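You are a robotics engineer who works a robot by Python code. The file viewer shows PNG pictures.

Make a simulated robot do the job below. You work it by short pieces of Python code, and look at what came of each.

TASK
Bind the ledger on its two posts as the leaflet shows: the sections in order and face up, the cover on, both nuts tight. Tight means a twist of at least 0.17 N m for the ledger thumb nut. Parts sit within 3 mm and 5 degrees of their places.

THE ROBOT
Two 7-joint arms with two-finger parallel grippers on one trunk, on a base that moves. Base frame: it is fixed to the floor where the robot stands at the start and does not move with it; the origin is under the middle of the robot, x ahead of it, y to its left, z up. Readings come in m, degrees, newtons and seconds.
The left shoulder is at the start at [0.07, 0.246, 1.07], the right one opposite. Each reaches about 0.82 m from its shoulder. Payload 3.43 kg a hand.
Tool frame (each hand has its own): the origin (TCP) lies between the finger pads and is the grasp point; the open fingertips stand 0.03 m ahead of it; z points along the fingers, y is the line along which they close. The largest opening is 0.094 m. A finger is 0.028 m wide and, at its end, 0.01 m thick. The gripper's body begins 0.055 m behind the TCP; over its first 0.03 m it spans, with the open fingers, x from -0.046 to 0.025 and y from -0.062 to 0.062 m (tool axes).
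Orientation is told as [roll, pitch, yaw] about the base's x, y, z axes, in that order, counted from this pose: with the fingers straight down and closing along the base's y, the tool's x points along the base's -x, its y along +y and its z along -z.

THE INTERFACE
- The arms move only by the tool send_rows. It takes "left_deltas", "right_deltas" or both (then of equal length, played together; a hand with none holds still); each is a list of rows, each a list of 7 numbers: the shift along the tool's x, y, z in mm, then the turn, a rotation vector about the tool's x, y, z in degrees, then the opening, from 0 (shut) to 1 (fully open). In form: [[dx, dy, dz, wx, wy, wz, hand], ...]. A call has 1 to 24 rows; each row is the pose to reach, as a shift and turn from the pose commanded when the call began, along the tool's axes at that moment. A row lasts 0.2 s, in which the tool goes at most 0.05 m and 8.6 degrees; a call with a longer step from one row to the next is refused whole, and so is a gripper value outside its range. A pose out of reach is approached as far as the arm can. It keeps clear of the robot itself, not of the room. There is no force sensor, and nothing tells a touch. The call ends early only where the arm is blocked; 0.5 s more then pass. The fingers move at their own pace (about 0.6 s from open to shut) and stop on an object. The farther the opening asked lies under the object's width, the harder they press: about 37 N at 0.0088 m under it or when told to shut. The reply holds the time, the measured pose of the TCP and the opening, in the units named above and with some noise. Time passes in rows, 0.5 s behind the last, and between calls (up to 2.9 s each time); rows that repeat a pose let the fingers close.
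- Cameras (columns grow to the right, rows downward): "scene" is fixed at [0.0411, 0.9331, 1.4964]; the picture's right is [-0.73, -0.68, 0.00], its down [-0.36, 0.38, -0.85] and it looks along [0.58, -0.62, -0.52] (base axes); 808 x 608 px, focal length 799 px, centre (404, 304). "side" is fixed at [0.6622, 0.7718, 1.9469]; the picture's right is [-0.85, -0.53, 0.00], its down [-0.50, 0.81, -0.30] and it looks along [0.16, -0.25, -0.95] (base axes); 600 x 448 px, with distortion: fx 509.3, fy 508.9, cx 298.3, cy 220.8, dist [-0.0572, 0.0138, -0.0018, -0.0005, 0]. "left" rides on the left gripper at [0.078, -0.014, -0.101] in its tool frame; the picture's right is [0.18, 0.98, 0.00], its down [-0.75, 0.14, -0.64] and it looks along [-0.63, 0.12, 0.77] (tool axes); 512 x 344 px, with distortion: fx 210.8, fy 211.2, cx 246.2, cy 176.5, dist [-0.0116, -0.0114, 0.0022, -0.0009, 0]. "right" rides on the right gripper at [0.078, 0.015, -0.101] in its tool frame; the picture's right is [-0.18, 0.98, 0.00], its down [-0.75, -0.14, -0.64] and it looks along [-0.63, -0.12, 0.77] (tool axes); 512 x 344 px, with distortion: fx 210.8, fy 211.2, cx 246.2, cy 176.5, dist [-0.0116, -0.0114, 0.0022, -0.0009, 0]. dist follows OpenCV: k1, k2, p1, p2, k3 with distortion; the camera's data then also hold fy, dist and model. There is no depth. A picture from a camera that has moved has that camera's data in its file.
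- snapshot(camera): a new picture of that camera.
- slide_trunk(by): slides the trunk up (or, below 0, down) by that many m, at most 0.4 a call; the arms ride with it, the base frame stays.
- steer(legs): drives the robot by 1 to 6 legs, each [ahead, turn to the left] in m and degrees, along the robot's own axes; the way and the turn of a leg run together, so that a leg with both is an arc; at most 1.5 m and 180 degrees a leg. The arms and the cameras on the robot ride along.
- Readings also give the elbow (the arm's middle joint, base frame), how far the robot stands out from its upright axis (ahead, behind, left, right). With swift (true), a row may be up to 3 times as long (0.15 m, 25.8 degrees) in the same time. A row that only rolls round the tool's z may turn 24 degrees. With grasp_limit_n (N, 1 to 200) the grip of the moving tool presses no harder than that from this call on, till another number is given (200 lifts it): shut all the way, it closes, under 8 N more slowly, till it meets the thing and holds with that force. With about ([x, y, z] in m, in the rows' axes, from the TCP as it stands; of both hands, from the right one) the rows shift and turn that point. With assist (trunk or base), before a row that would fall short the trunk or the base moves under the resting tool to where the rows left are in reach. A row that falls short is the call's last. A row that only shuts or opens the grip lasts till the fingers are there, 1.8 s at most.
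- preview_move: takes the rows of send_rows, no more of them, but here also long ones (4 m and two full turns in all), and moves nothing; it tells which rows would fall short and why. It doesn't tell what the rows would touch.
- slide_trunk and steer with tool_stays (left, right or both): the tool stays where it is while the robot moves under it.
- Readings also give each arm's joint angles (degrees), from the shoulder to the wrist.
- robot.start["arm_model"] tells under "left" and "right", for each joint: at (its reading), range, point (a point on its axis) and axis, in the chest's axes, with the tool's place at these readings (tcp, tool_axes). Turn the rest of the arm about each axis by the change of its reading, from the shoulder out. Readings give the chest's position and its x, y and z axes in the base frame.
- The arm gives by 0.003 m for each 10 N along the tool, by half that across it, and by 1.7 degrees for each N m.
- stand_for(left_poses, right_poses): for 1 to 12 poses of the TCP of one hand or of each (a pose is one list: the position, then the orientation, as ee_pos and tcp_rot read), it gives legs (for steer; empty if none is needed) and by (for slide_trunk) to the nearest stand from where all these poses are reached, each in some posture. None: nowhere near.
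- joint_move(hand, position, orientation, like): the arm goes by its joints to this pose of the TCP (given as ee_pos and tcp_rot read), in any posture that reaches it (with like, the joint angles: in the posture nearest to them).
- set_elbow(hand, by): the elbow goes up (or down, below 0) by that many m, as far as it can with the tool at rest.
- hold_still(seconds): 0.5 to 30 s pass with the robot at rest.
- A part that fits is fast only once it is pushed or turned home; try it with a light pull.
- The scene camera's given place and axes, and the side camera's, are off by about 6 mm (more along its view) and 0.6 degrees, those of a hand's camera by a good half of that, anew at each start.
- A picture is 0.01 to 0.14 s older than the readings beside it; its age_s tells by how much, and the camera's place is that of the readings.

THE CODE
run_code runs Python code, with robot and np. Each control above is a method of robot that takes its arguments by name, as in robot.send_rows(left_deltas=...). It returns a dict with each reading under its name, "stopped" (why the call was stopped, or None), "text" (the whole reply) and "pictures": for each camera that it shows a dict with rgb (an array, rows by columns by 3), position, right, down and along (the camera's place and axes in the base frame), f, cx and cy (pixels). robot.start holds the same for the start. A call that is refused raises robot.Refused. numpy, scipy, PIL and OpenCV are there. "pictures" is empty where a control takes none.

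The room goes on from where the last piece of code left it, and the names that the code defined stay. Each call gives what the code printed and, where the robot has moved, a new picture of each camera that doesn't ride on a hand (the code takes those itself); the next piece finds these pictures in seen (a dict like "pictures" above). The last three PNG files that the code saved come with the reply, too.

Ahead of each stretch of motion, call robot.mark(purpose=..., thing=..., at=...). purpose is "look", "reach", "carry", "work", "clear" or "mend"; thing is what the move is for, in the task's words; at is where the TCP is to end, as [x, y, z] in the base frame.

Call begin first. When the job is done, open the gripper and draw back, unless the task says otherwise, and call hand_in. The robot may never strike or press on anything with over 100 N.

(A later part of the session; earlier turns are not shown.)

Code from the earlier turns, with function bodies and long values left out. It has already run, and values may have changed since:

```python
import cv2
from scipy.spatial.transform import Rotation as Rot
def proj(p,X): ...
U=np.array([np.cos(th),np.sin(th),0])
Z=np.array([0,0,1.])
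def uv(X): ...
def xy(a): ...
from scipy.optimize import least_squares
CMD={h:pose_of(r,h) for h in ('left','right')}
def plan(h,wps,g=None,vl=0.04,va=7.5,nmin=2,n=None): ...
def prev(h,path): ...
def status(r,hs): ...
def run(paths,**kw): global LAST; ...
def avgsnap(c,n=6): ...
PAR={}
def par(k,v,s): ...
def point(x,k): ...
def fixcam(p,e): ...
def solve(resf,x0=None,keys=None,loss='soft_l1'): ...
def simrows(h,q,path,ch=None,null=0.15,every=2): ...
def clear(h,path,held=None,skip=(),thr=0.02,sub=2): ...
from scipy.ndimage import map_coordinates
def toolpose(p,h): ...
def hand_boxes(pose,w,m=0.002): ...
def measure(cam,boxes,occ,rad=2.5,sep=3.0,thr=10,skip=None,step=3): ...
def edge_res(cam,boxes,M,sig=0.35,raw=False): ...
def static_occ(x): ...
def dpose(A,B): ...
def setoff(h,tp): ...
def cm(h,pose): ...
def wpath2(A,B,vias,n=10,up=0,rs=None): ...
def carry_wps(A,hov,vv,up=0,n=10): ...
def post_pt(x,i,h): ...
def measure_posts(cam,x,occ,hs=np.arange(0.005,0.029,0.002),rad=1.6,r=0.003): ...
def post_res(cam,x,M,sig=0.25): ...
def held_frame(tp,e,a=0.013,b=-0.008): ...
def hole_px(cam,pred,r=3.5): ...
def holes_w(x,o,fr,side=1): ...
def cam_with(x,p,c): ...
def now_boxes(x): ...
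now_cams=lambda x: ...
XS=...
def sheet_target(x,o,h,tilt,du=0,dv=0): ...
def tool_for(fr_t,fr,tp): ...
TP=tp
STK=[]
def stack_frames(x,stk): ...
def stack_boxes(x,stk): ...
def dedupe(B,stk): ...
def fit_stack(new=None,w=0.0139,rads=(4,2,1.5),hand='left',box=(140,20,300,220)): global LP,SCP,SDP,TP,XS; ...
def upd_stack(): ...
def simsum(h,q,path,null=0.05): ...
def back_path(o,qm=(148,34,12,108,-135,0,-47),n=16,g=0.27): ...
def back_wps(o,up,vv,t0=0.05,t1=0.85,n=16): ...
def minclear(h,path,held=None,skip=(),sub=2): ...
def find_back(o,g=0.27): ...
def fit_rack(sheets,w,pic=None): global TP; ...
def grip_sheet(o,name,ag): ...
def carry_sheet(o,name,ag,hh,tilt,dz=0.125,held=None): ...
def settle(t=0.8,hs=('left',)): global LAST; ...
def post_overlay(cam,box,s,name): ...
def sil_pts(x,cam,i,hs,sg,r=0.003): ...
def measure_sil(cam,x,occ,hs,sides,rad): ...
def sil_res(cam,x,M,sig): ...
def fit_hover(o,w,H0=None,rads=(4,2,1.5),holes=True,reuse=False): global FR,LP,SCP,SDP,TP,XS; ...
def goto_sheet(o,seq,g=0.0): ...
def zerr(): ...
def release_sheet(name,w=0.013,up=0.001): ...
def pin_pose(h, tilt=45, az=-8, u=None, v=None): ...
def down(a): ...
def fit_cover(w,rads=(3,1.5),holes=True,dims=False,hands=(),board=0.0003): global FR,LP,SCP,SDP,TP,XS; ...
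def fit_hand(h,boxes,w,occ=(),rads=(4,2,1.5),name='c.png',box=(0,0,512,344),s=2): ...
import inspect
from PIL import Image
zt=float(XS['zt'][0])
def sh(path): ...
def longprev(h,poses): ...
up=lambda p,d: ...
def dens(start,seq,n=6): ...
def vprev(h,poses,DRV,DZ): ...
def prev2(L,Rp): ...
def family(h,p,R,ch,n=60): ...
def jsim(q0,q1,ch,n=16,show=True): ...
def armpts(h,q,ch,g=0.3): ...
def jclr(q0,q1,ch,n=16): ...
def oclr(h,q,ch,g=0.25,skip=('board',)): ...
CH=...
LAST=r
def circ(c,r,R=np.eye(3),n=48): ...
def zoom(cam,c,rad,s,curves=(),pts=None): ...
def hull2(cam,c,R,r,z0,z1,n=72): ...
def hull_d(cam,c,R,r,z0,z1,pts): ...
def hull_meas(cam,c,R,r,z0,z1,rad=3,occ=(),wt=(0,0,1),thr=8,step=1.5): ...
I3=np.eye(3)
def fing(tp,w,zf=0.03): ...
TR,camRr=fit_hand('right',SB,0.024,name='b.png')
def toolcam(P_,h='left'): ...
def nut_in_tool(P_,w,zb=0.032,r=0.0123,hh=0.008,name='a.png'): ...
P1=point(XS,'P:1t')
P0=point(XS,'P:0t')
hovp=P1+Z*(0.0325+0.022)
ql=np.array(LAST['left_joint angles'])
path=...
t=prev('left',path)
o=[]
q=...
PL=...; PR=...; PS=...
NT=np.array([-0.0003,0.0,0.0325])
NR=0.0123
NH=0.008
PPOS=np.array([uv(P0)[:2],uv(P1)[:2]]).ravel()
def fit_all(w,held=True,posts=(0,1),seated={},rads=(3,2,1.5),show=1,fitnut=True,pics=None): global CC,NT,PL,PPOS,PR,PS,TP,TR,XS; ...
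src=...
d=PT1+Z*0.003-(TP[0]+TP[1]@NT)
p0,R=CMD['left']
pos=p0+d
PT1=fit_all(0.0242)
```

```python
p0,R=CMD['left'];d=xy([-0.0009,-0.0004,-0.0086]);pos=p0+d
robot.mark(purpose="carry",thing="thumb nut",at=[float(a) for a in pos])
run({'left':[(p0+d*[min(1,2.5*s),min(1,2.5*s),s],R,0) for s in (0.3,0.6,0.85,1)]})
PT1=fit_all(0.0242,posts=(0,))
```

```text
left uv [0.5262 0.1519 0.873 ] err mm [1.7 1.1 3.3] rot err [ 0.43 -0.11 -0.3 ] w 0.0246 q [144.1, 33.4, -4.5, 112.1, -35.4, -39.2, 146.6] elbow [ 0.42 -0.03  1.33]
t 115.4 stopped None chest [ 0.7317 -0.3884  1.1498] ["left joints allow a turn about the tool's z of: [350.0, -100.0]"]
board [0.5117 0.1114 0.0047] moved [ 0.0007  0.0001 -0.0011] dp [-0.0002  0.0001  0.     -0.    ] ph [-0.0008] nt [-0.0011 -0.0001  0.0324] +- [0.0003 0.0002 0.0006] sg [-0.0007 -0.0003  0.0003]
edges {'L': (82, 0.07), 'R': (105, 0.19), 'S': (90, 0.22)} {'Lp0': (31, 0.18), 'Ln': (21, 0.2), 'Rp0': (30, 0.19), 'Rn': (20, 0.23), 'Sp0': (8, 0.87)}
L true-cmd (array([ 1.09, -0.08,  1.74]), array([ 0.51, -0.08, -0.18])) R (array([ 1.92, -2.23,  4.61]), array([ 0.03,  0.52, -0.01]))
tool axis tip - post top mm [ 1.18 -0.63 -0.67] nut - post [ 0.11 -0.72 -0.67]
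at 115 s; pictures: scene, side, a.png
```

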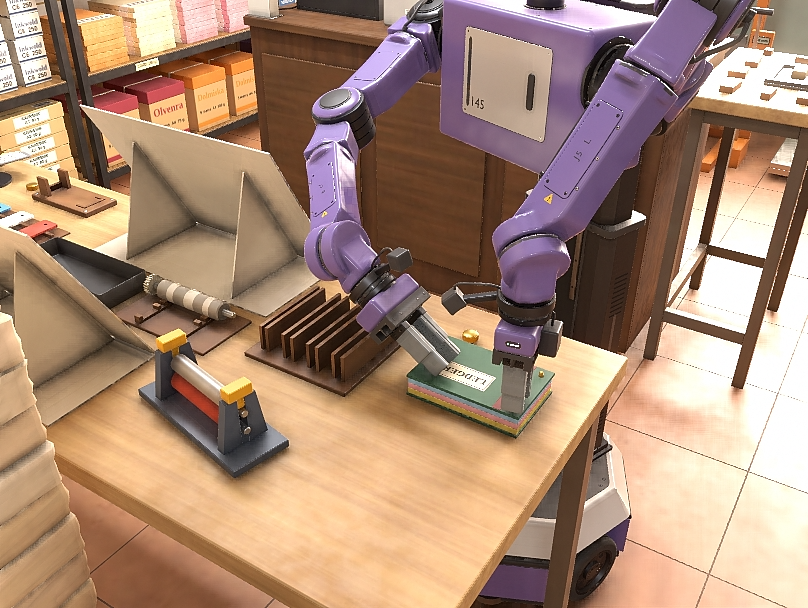

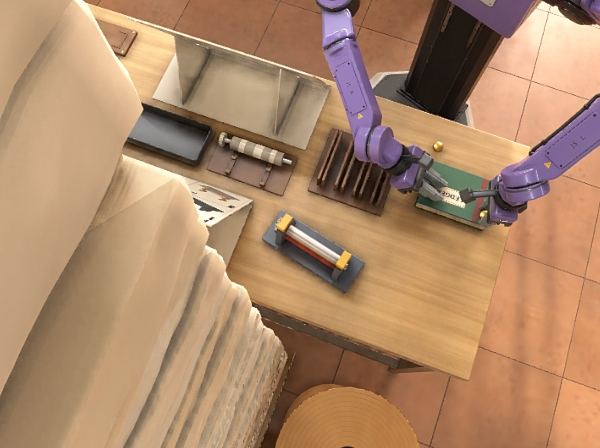

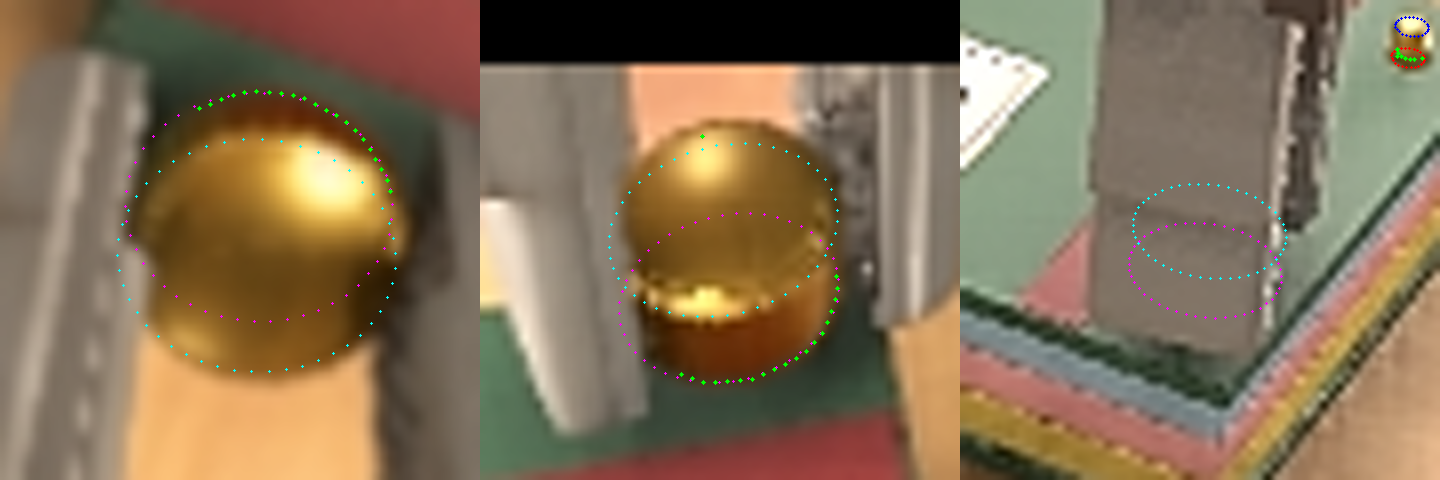

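```python
C_,cy,HM=CC
PL=avgsnap('left',12);PR=avgsnap('right',12)
PT1=fit_all(0.0246,posts=(0,),pics=(PL,PR,PS));C_,cy,HM=CC
def nut_fit(C_,c0,R0,w,free_dims=False,hb=None,keys='LR',name='b.png',r0=0.0123,h0=0.0085):
    hb=hand_boxes(TP,w,0.0012) if hb is None else hb
    def un(z): R=R0@Rot.from_rotvec([z[3],z[4],0]).as_matrix();return c0+z[:3],R,z[5],-z[6]/2,z[6]/2
    z=np.array([0,0,0,0,0,r0,h0]);sg=np.array([.002,.002,.002,.2,.2,.0003 if free_dims else 1e-5,.001 if free_dims else 1e-5]);zp=z.copy()
    for rad in (3,2,1.5):
        PT={k:hull_meas(C_[k],*un(z),rad=rad,occ=hb,wt=(0,0.5,1),thr=-1e9,step=1.2) for k in keys}
        PT={k:hull_rgb(C_[k],un(z),rad,hb) for k in keys}
        f=lambda z:np.r_[np.concatenate([hull_d(C_[k],*un(z),PT[k])/0.3 for k in keys]),(z-zp)/sg]
        s=least_squares(f,z,loss='soft_l1',x_scale=sg);z=s.x
    sd=np.sqrt(np.diag(np.linalg.inv(s.jac.T@s.jac)));c,R,r,a,b=un(z)
    print('centre',uv(c),'axis',uv(R[:,2]),'tilt deg',np.degrees(np.arccos(abs(R[2,2]))).round(1),'r,h',z[5:],'sd',sd,'res',np.median(np.abs(f(z))).round(2))
    Image.fromarray(np.hstack([zoom(C_[k],c,25,12 if len(keys)<3 else 9,[circ(c+R[:,2]*a,r,R),circ(c+R[:,2]*b,r,R)],PT[k]) for k in keys])).save(name)
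    return c,R,z
def hull_rgb(cam,cyl,rad,occ,thr=14,step=1.2):
    P_,h=hull2(cam,*cyl);V_=P_[h.vertices];V_=np.vstack([V_,V_[:1]]);s=np.r_[0,np.cumsum(np.linalg.norm(np.diff(V_,axis=0),axis=1))]
    ss=np.arange(0,s[-1],step);Q=np.c_[np.interp(ss,s,V_[:,0]),np.interp(ss,s,V_[:,1])];T=np.roll(Q,-1,0)-np.roll(Q,1,0);T/=np.linalg.norm(T,axis=1)[:,None];N=np.c_[T[:,1],-T[:,0]]
    N*=np.sign(((Q-Q.mean(0))*N).sum(1))[:,None]
    img=(cam['rgb'].astype(float));offs=np.arange(-rad-1,rad+1.01,0.25);out=[];mask=np.zeros(img.shape[:2],np.uint8)
    for (bc,bR,hf) in occ:
        cs=bc+(np.array([[i,j,k] for i in(-1,1) for j in(-1,1) for k in(-1,1)])*hf)@bR.T
        if ((cs-cam['position'])@np.array(cam['along'])>0.55*np.linalg.norm(cs-cam['position'],axis=1)).all(): cv2.fillConvexPoly(mask,cv2.convexHull(np.int32(np.round(proj(cam,cs)))),1)
    mask=cv2.dilate(mask,np.ones((5,5),np.uint8))
    for q0,n,t in zip(Q,N,T):
        if not(2<q0[0]<img.shape[1]-3 and 2<q0[1]<img.shape[0]-3) or mask[int(round(q0[1])),int(round(q0[0]))]: continue
        q=q0+offs[:,None,None]*n+np.array([-.7,0,.7])[None,:,None]*t
        pr=np.stack([map_coordinates(img[...,i],[q[...,1],q[...,0]],order=1).mean(1) for i in range(3)],1);g=np.linalg.norm(pr[4:]-pr[:-4],axis=1);oo=offs[2:-2]
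        j=np.argmax(g*np.exp(-oo**2/(2*rad**2)))
        if g[j]<thr or j<2 or j>len(g)-3: continue
        lo=hi=j
        while lo>0 and g[lo-1]>0.6*g[j] and j-lo<6: lo-=1
        while hi<len(g)-1 and g[hi+1]>0.6*g[j] and hi-j<6: hi+=1
        w=g[lo:hi+1]-0.6*g[j];out.append(q0+(w*oo[lo:hi+1]).sum()/w.sum()*n)
    return np.array(out).reshape(-1,2)
c,R,z=nut_fit(C_,TP[0]+TP[1]@(NT-[0,0,.005]),TP[1],0.0246)
print('post',uv(PT1),'centre-post',uv(c-PT1)*1000,'in tool',TP[1].T@(c-TP[0]))
```

```text
board [0.512  0.1115 0.0044] moved [ 0.0004  0.     -0.0003] dp [-0.0003  0.      0.     -0.    ] ph [-0.0008] nt [-0.0009 -0.0001  0.0321] +- [0.0003 0.0002 0.0006] sg [-0.0009 -0.0004  0.0009]
edges {'L': (82, 0.08), 'R': (105, 0.18), 'S': (91, 0.23)} {'Lp0': (30, 0.17), 'Ln': (23, 0.22), 'Rp0': (30, 0.11), 'Rn': (21, 0.24), 'Sp0': (8, 0.93)}
L true-cmd (array([ 1.27, -0.11,  1.66]), array([ 0.5 , -0.06, -0.19])) R (array([ 1.98, -2.23,  4.59]), array([0.04, 0.5 , 0.  ]))
tool axis tip - post top mm [ 0.96 -0.71 -0.39] nut - post [ 0.06 -0.8  -0.39]
centre [0.5259 0.1509 0.8461] axis [-0.1496 -0.0098 -0.9887] tilt deg 8.6 r,h [0.0123 0.0085] sd [0.0001 0.0001 0.0001 0.0291 0.0122 0.     0.    ] res 0.4
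post [0.5248 0.1516 0.8396] centre-post [ 1.034  -0.7471  6.4584] in tool [ 0.0001 -0.      0.0252]
at 115 s; pictures: a.png, b.png
```

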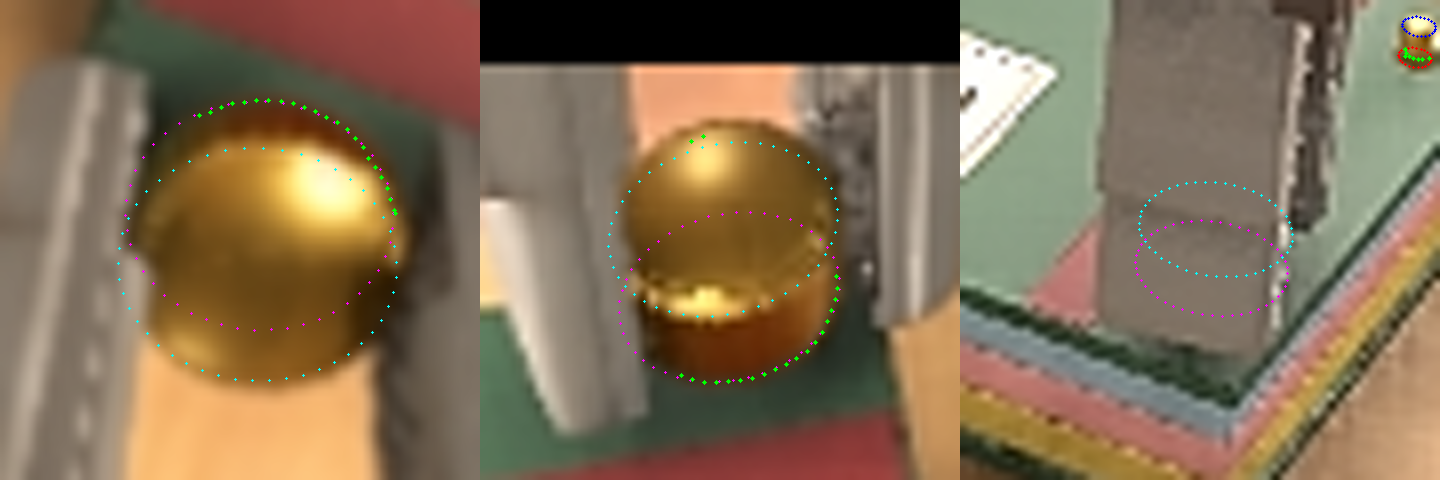

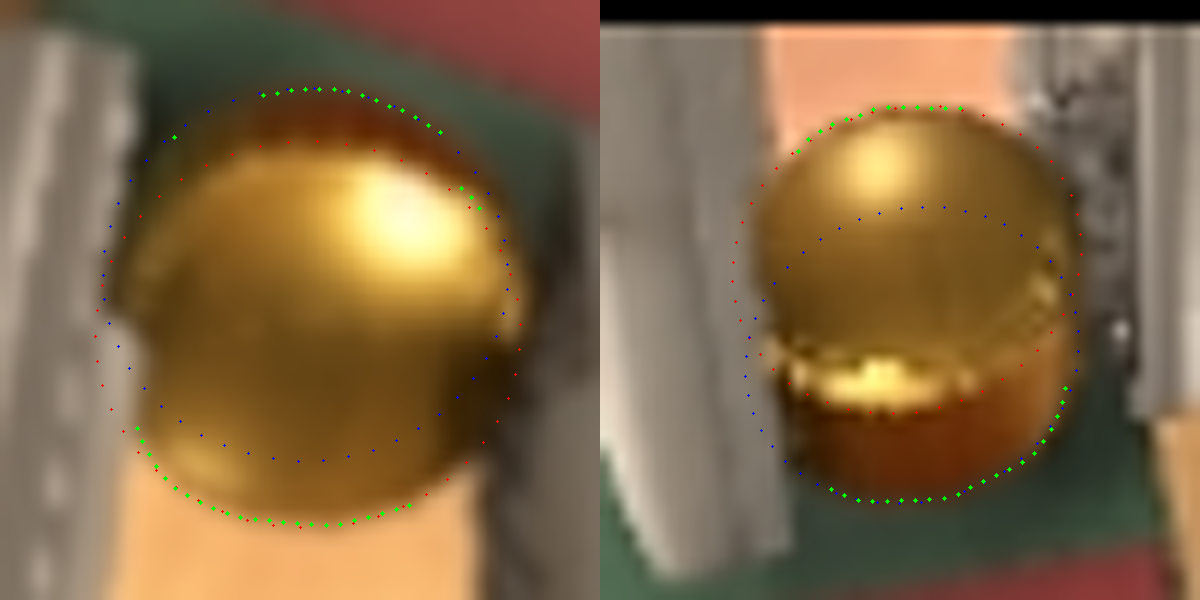

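```python
p0,R=CMD['left'];d=xy([-0.0021,0.0006,0.0002]);pos=p0+d
robot.mark(purpose="mend",thing="thumb nut",at=[float(a) for a in pos])
run({'left':[(p0+d*s,R,0) for s in (0.35,0.7,1)]})
PL=avgsnap('left',10);PR=avgsnap('right',10);PS=avgsnap('scene',5)
XS['B'][:3]=[0.5110,0.1114,0.0045];XS['s_g']=np.array([-0.0003,-0.0003,0.0005])
PT1=fit_all(LAST['left_gripper_width'],posts=(0,),pics=(PL,PR,PS));C_,cy,HM=CC
c,R,z=nut_fit(C_,TP[0]+TP[1]@[0,0,0.026],TP[1],0.0246)
print('post',uv(PT1),'centre-post',uv(c-PT1)*1000,'in tool',TP[1].T@(c-TP[0]))
```

```text
left uv [0.524  0.152  0.8701] err mm [1.6 0.7 0.2] rot err [ 0.22 -0.06 -0.3 ] w 0.024 q [143.8, 33.7, -4.7, 111.9, -35.5, -39.0, 146.4] elbow [ 0.42 -0.03  1.32]
t 116.2 stopped None chest [ 0.7309 -0.3891  1.1494] ["left joints allow a turn about the tool's z of: [350.0, -100.0]"]
board [0.5114 0.1108 0.0096] moved [ 0.0004 -0.0006  0.0051] dp [ 0.0001  0.0001 -0.      0.    ] ph [-0.0009] nt [-0.0016 -0.0002  0.0319] +- [0.0003 0.0002 0.0006] sg [-0.0003 -0.0005  0.0014]
edges {'L': (84, 0.07), 'R': (102, 0.16), 'S': (89, 0.15)} {'Lp0': (31, 0.14), 'Ln': (25, 0.4), 'Rp0': (29, 0.23), 'Rn': (19, 0.11)}
L true-cmd (array([ 1.04,  0.24, -1.62]), array([ 0.3 , -0.19, -0.1 ])) R (array([ 2.29, -1.03,  4.83]), array([-0.03,  0.59, -0.13]))
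tool axis tip - post top mm [-0.49  0.7  -3.2 ] nut - post [-2.06  0.56 -3.21]
centre [0.5226 0.1514 0.8425] axis [-0.0468 -0.0158 -0.9988] tilt deg 2.8 r,h [0.0123 0.0085] sd [0.0001 0.0001 0.0001 0.0235 0.0089 0.     0.    ] res 0.44
post [0.524  0.1511 0.8395] centre-post [-1.4739  0.3542  2.9978] in tool [-0.001   0.0001  0.0257]
at 116 s; pictures: scene, side, a.png, b.png
```

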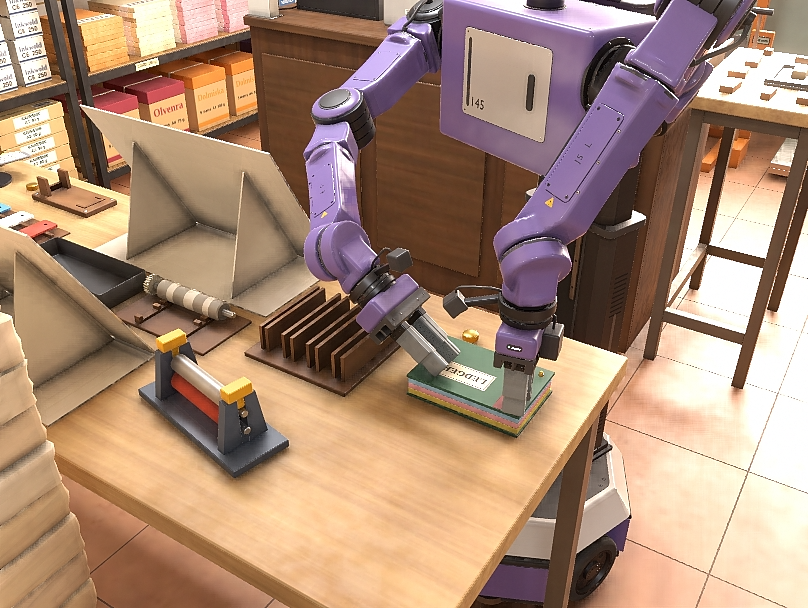

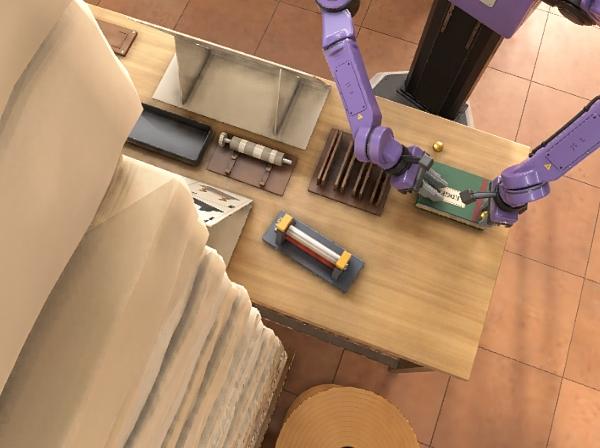

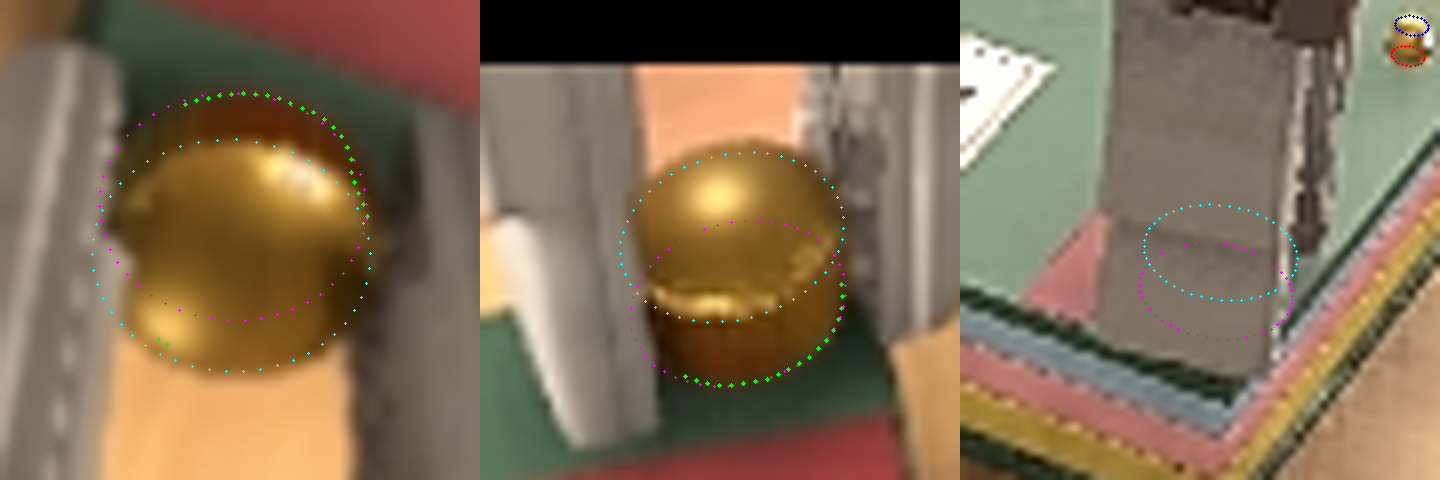

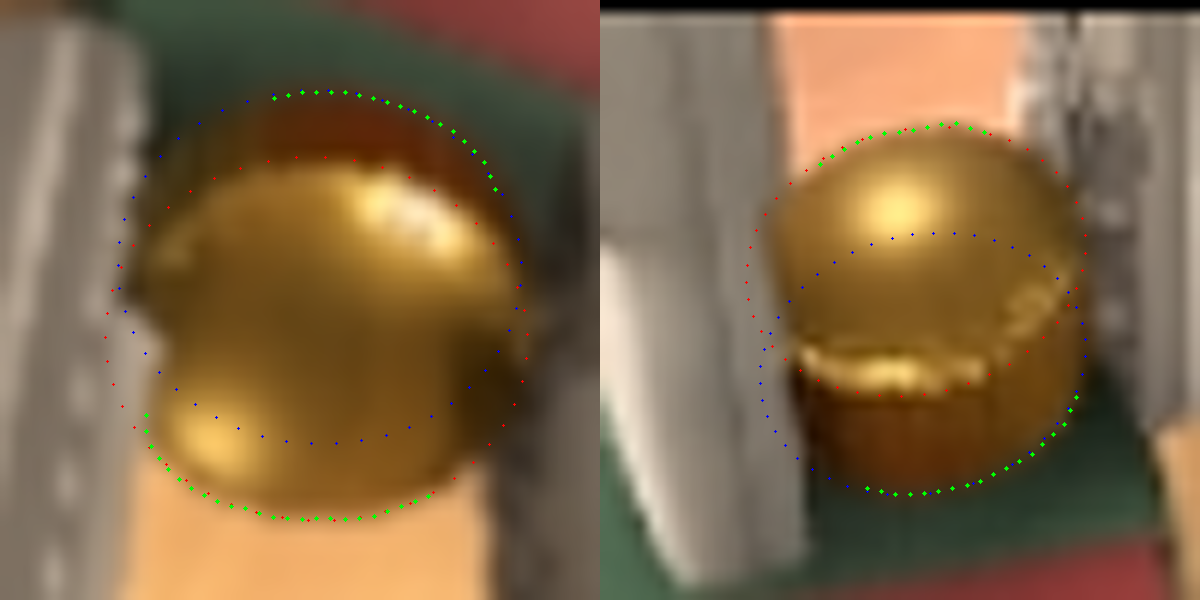

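```python
def Rz_(a): return Rot.from_euler('z',a,degrees=True).as_matrix()
def turn_path(A,e,total,dz,g=0,step=20,z0=None):
    p0,R0_=CMD['left'];n=max(2,int(np.ceil(abs(total)/step))+1);wt=np.ones(n);wt[0]=wt[-1]=0.5;s=np.cumsum(wt)/wt.sum();out=[]
    zz=p0[2] if z0 is None else z0
    for t in s:
        R=R0_@Rz_(total*t);p=A-R@np.array([e[0],e[1],0]);p[2]=zz+dz*t;out.append((p,R,g))
    return out
p0,R=CMD['left'];E=np.array([-0.0007,0]);pn=p0+U*0.0009;AX=pn+R@[*E,0]
path=[(pn-Z*0.0012,R,0),(pn-Z*0.0024,R,0)]+turn_path(AX,E,160,-0.0008,z0=p0[2]-0.0024)
t=prev('left',path)
robot.mark(purpose="work",thing="thumb nut",at=[float(a) for a in path[-1][0]])
run({'left':path});status(LAST,('right',))
def look(show=1,posts=(0,),seated={},zc=0.026,w=None,keys='LR'):
    global C_
    w=w or LAST['left_gripper_width']
    pt=fit_all(w,posts=posts,show=show,seated=seated);C_=CC[0]
    c,R,z=nut_fit(C_,TP[0]+TP[1]@[0,0,zc],TP[1],w,keys=keys)
    print('post',uv(pt),'centre-post',uv(c-pt)*1000,'in tool',TP[1].T@(c-TP[0]),'centre over cover',(c[2]-zt-0.0031-0.0313)*1000)
    return c
c=look(keys='LRS')
Image.fromarray(PL['rgb']).resize((1024,688),Image.BICUBIC).save('c.png')
```

```text
every row is in reach
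left uv [0.5228 0.1517 0.868 ] err mm [0.8 0.9 1.3] rot err [ 0.28 -0.06 -0.4 ] w 0.0235 q [138.5, 64.9, 17.0, 112.1, -62.5, -68.4, 12.4] elbow [ 0.31 -0.05  1.23]
t 119.0 stopped None chest [ 0.7309 -0.3893  1.1493] ["left joints allow a turn about the tool's z of: [190.0, -260.0]"]
right uv [0.6613 0.1331 0.8629] err mm [ 1.2 -0.5  4.5] rot err [0.1  0.6  0.11] w 0.0241 q [68.6, -8.8, 89.6, 48.6, 110.6, 60.7, -93.1] elbow [ 1.   -0.13  1.05]
t 119.0 stopped None chest [ 0.7309 -0.3893  1.1493] ["left joints allow a turn about the tool's z of: [190.0, -260.0]"]
board [0.511  0.1101 0.0133] moved [-0.0005 -0.0007  0.0037] dp [ 0.     -0.0001  0.     -0.    ] ph [-0.001] nt [-0.0011  0.0004  0.0283] +- [0.0002 0.0001 0.0003] sg [-0.0004 -0.0006  0.0018]
edges {'L': (77, 0.06), 'R': (103, 0.21), 'S': (87, 0.16)} {'Lp0': (42, 0.2), 'Ln': (38, 0.18), 'Rp0': (29, 0.22), 'Rn': (13, 0.11), 'Sp0': (8, 0.63)}
L true-cmd (array([ 0.51, -1.74, -0.35]), array([ 0.28,  0.  , -0.27])) R (array([ 1.41, -1.53,  4.61]), array([ 0.06,  0.54, -0.  ]))
tool axis tip - post top mm [-0.88 -1.14 -1.43] nut - post [-0.14 -0.2  -1.42]
centre [0.5233 0.1502 0.843 ] axis [ 0.0642 -0.0394 -0.9972] tilt deg 4.3 r,h [0.0123 0.0085] sd [0.0001 0.0001 0.0001 0.0312 0.0187 0.     0.    ] res 0.28
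post [0.5234 0.1504 0.8395] centre-post [-0.1149 -0.2084  3.5386] in tool [-0.0012  0.0004  0.0233] centre over cover 10.047089532367645
at 119 s; pictures: scene, side, a.png, b.png, c.png
```

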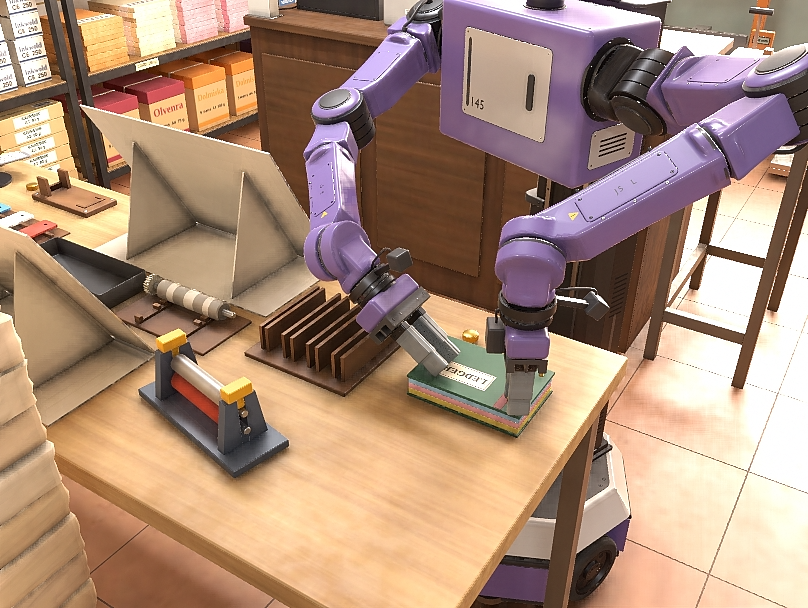

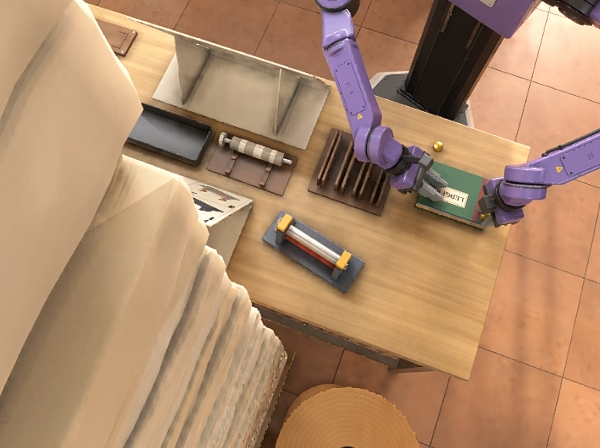

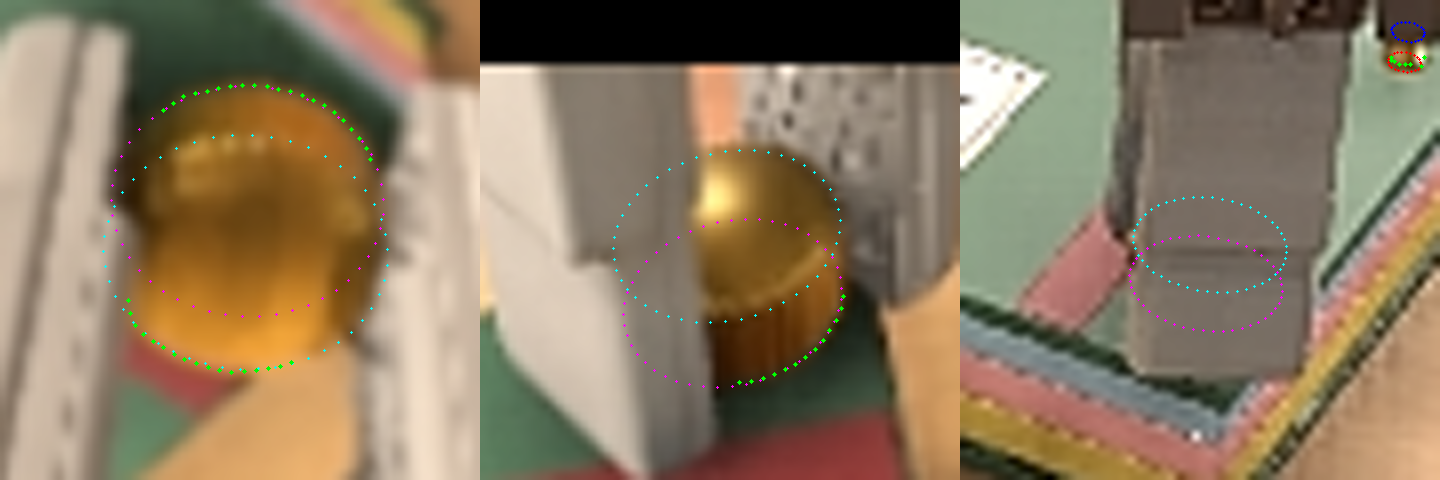

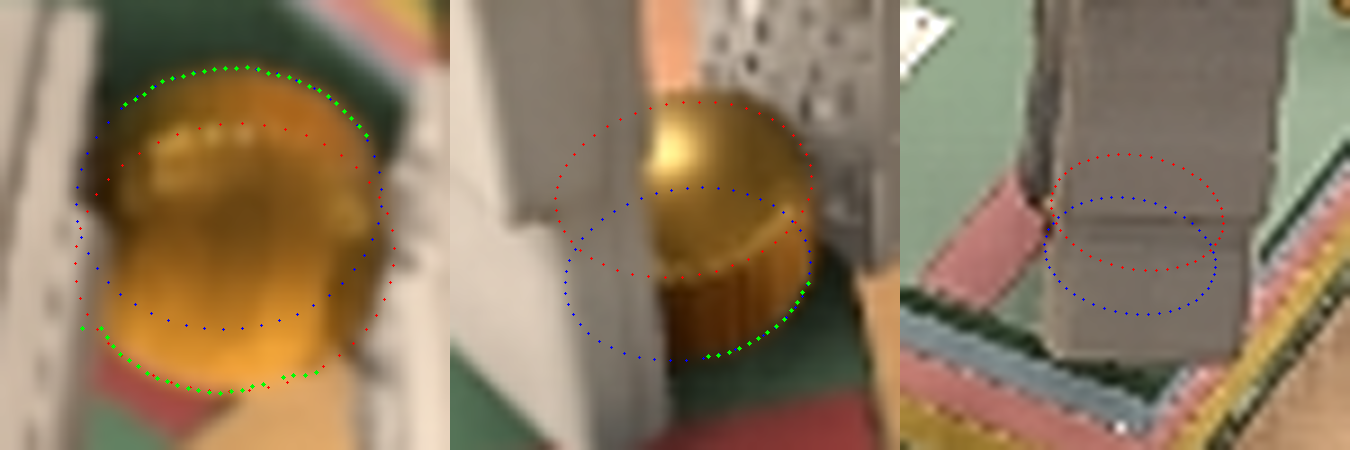

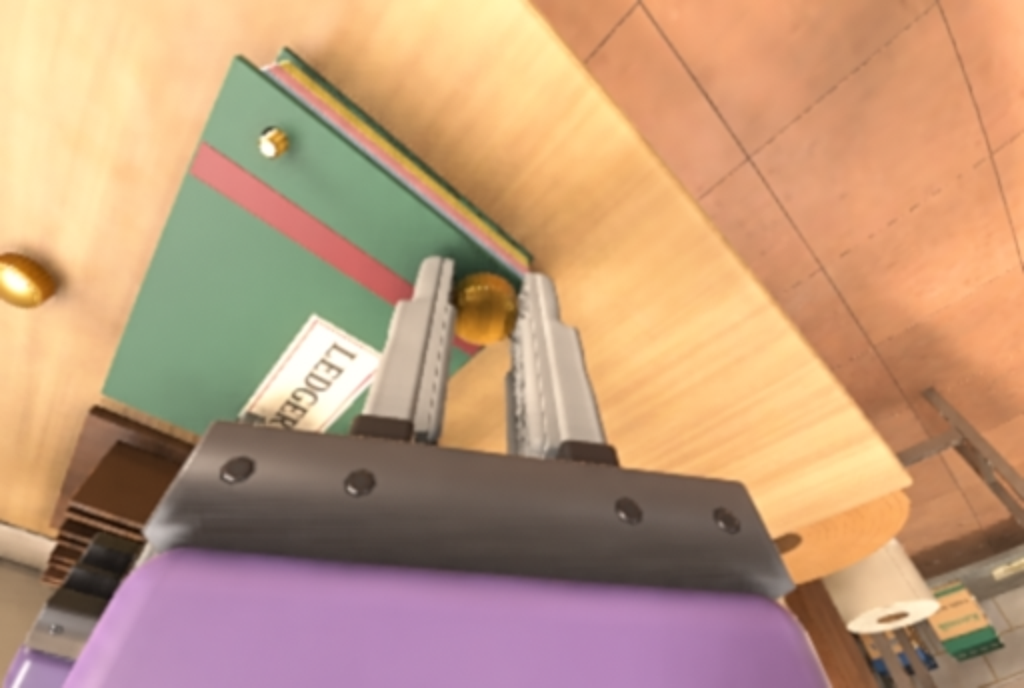

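```python
HIST=[(PL,PR,PS)]
p0,R=CMD['left'];E=np.array([-0.0009,0.0002]);AX=p0+R@[*E,0]
path=turn_path(AX,E,180,-0.0003)
t=prev('left',path)
robot.mark(purpose="work",thing="thumb nut",at=[float(a) for a in path[-1][0]])
run({'left':path});status(LAST,('right',))
c=look(keys='LRS');HIST.append((PL,PR,PS))
def cmpR(idx,box=(238,0,290,52),s=9,name='c.png'):
    ims=[cv2.resize(HIST[i][1]['rgb'][box[1]:box[3],box[0]:box[2]],None,fx=s,fy=s,interpolation=cv2.INTER_CUBIC) for i in idx];im=np.hstack(ims).copy()
    im[::s*5,::6]=(255,0,0);Image.fromarray(im).save(name)
cmpR([0,1])
```

```text
every row is in reach
left uv [0.524  0.1515 0.8674] err mm [ 0.7 -0.6  1. ] rot err [-0.03 -0.14 -0.2 ] w 0.0235 q [122.0, 74.4, 38.3, 111.3, -66.7, -80.1, -162.7] elbow [ 0.3  -0.06  1.18]
t 121.6 stopped None chest [ 0.7308 -0.389   1.1527] ["left joints allow a turn about the tool's z of: [10.0, -360.0]"]
right uv [0.662  0.1325 0.8643] err mm [ 1.9 -1.1  5.9] rot err [0.1  0.6  0.11] w 0.0241 q [68.3, -9.1, 89.6, 48.0, 110.7, 60.8, -93.7] elbow [ 1.   -0.13  1.05]
t 121.6 stopped None chest [ 0.7308 -0.389   1.1527] ["left joints allow a turn about the tool's z of: [10.0, -360.0]"]
board [0.5111 0.1105 0.0119] moved [ 0.0002  0.0005 -0.0015] dp [ 0.0003  0.0001 -0.      0.    ] ph [-0.0008] nt [-0.0014  0.0003  0.0284] +- [0.0003 0.0002 0.0006] sg [-0.0005 -0.0006  0.0011]
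edges {'L': (69, 0.16), 'R': (104, 0.15), 'S': (86, 0.16)} {'Lp0': (22, 0.16), 'Ln': (21, 0.09), 'Rp0': (29, 0.17), 'Rn': (12, 0.05)}
L true-cmd (array([ 1.44, -0.01,  0.06]), array([-0.01, -0.21, -0.07])) R (array([ 1.45, -1.77,  4.71]), array([ 0.1 ,  0.51, -0.08]))
tool axis tip - post top mm [ 1.23  1.31 -1.6 ] nut - post [ 0.18  0.28 -1.61]
centre [0.5234 0.1506 0.8412] axis [-0.274  -0.3986 -0.8752] tilt deg 28.9 r,h [0.0123 0.0085] sd [0.0002 0.0002 0.0005 0.0422 0.0204 0.     0.    ] res 0.24
post [0.5236 0.1508 0.8396] centre-post [-0.2202 -0.2192  1.5728] in tool [-0.002   0.0005  0.0252] centre over cover 8.232537507690804
at 122 s; pictures: scene, side, a.png, b.png, c.png
```

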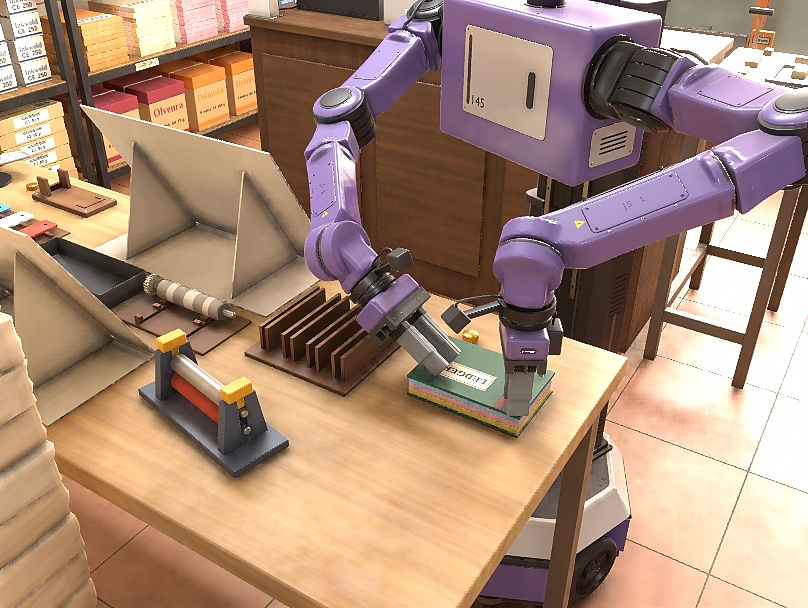

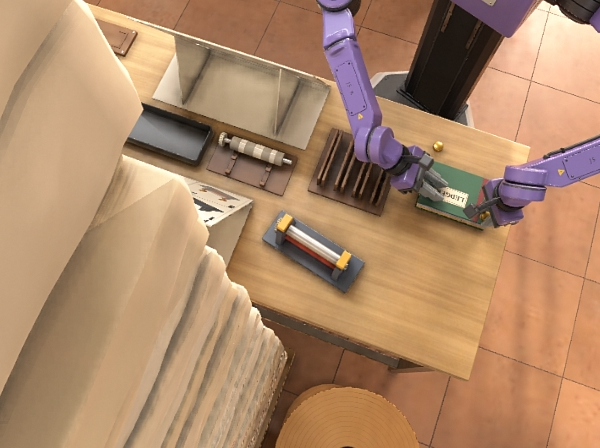

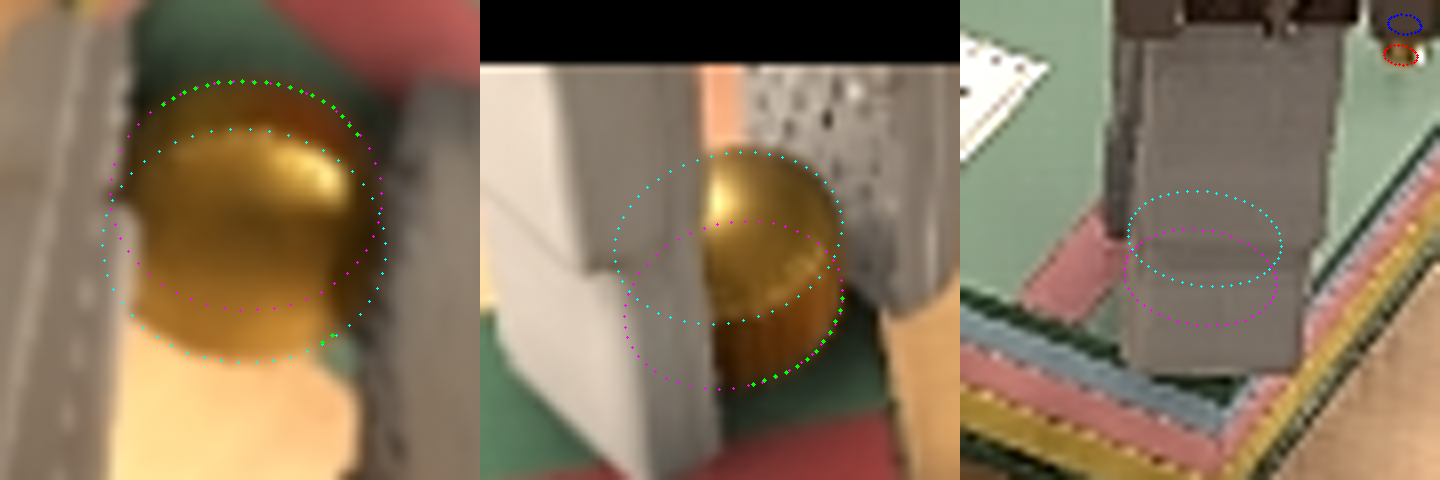

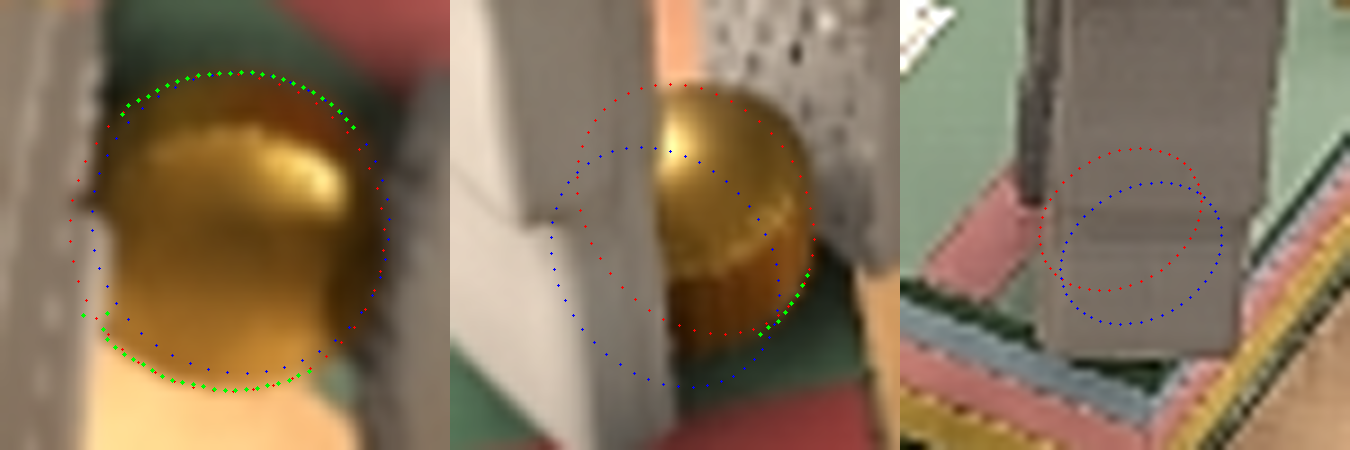

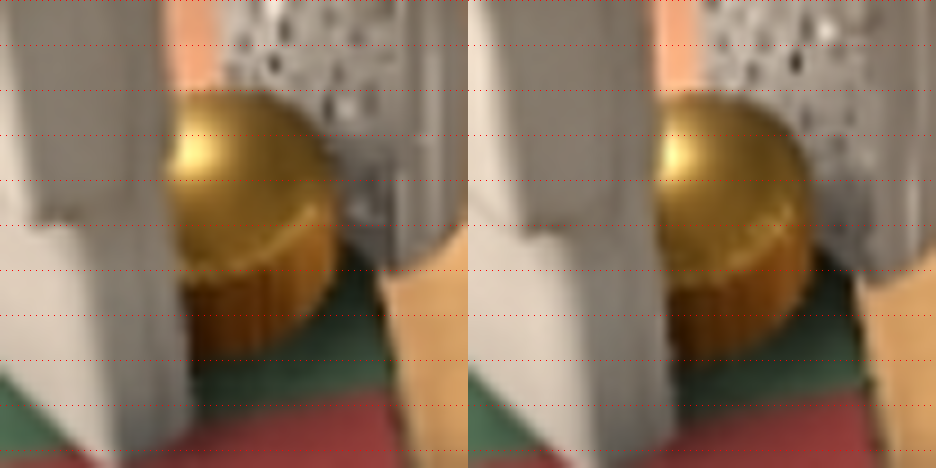

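```python
GO=0.036/0.094
def back_path(A,total,z,step=23.5):
    p0,R=CMD['left'];n=int(np.ceil(abs(total)/step))+1;wt=np.ones(n);wt[0]=wt[-1]=0.5;s=np.cumsum(wt)/wt.sum();tgt=np.array([A[0],A[1],z])
    return [(p0,R,GO)]+[(p0+(tgt-p0)*min(1,2*t),R@Rz_(-total*t),GO) for t in s]
AX=xy([0.5239,0.1506,0])
path=back_path(AX,345,0.8678)
t=prev('left',path)
robot.mark(purpose="work",thing="thumb nut",at=[float(a) for a in path[-1][0]])
run({'left':path})
def free_nut(i,show=True,fix=True):
    global C_
    w=LAST['left_gripper_width'];pt=fit_all(w,held=False,posts=tuple(j for j in (0,1) if j!=i and j not in DONE),seated=[i]+DONE,show=i);C_=CC[0]
    hb=hand_boxes(TP,w,0.0012)
    z=np.array([*uv(pt)[:2],NZ[i]])
    for rad in (3,2,1.5):
        cyl=lambda z:(xy(z),I3,NR,-0.00425,0.00425)
        PT={k:hull_rgb(C_[k],cyl(z),rad,hb) for k in 'LRS'}
        f=lambda z:np.r_[np.concatenate([hull_d(C_[k],*cyl(z),PT[k])/0.3 for k in PT]),(z[:2]-uv(pt)[:2])/0.0006]
        z=least_squares(f,z,loss='soft_l1',x_scale=.001).x
    NZ[i]=z[2];c=xy(z)
    print('nut',z,'centre over cover mm',round((z[2]-zt-0.0344)*1000,2),'in tool',TP[1].T@(c-TP[0]),'res',np.median(np.abs(f(z))).round(2),{k:len(PT[k]) for k in PT})
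    Image.fromarray(np.hstack([zoom(C_[k],c,25,9,[circ(c-Z*.00425,NR),circ(c+Z*.00425,NR)],PT[k]) for k in PT])).save('b.png');return c
DONE=[];NZ={0:0.843,1:0.843}
c=free_nut(1);HIST.append((PL,PR,PS));cmpR([0,1,2])
```

```text
left hand would fall short: row 10, 11, 12, 13, 14, 15, 16, 17 (row 10: joint 3, 7 at its end (1 is at the shoulder); short by 0.002 m and 145.0 degrees; another posture of the arm reaches the last pose; with assist the robot looks for a place from which the rows are in reach)
left uv [0.5237 0.1511 0.8675] err mm [-0.2  0.5 -0.3] rot err [-0.03  0.1   0.2 ] w 0.0359 q [143.1, 33.4, -4.3, 111.7, -35.7, -38.9, 152.3] elbow [ 0.42 -0.02  1.33]
t 125.5 stopped None chest [ 0.7294 -0.3879  1.1508] ["left joints allow a turn about the tool's z of: [350.0, -90.0]"]
board [0.5112 0.1105 0.0125] moved [ 0.0001 -0.      0.0006] dp [0.0001 0.0002 0.     0.    ] ph [-0.0007] nt [-0.0014  0.0003  0.0284] +- [0.001  0.0004 0.0008] sg [-0.0006 -0.0006  0.0014]
edges {'L': (77, 0.05), 'R': (105, 0.17), 'S': (80, 0.14)} {'Lp0': (30, 0.11), 'Rp0': (30, 0.19)}
L true-cmd (array([ 0.82,  1.76, -0.28]), array([0.05, 0.05, 0.31])) R (array([ 1.37, -1.13,  4.73]), array([ 0.08,  0.46, -0.1 ]))
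tool axis tip - post top mm [ 1.    1.58 -0.6 ] nut - post [-0.28  0.85 -0.6 ]
nut [0.5226 0.1516 0.8423] centre over cover mm 9.33 in tool [-0.0023  0.0002  0.0252] res 0.89 {'L': 84, 'R': 48, 'S': 0}
at 126 s; pictures: scene, side, a.png, b.png, c.png
```

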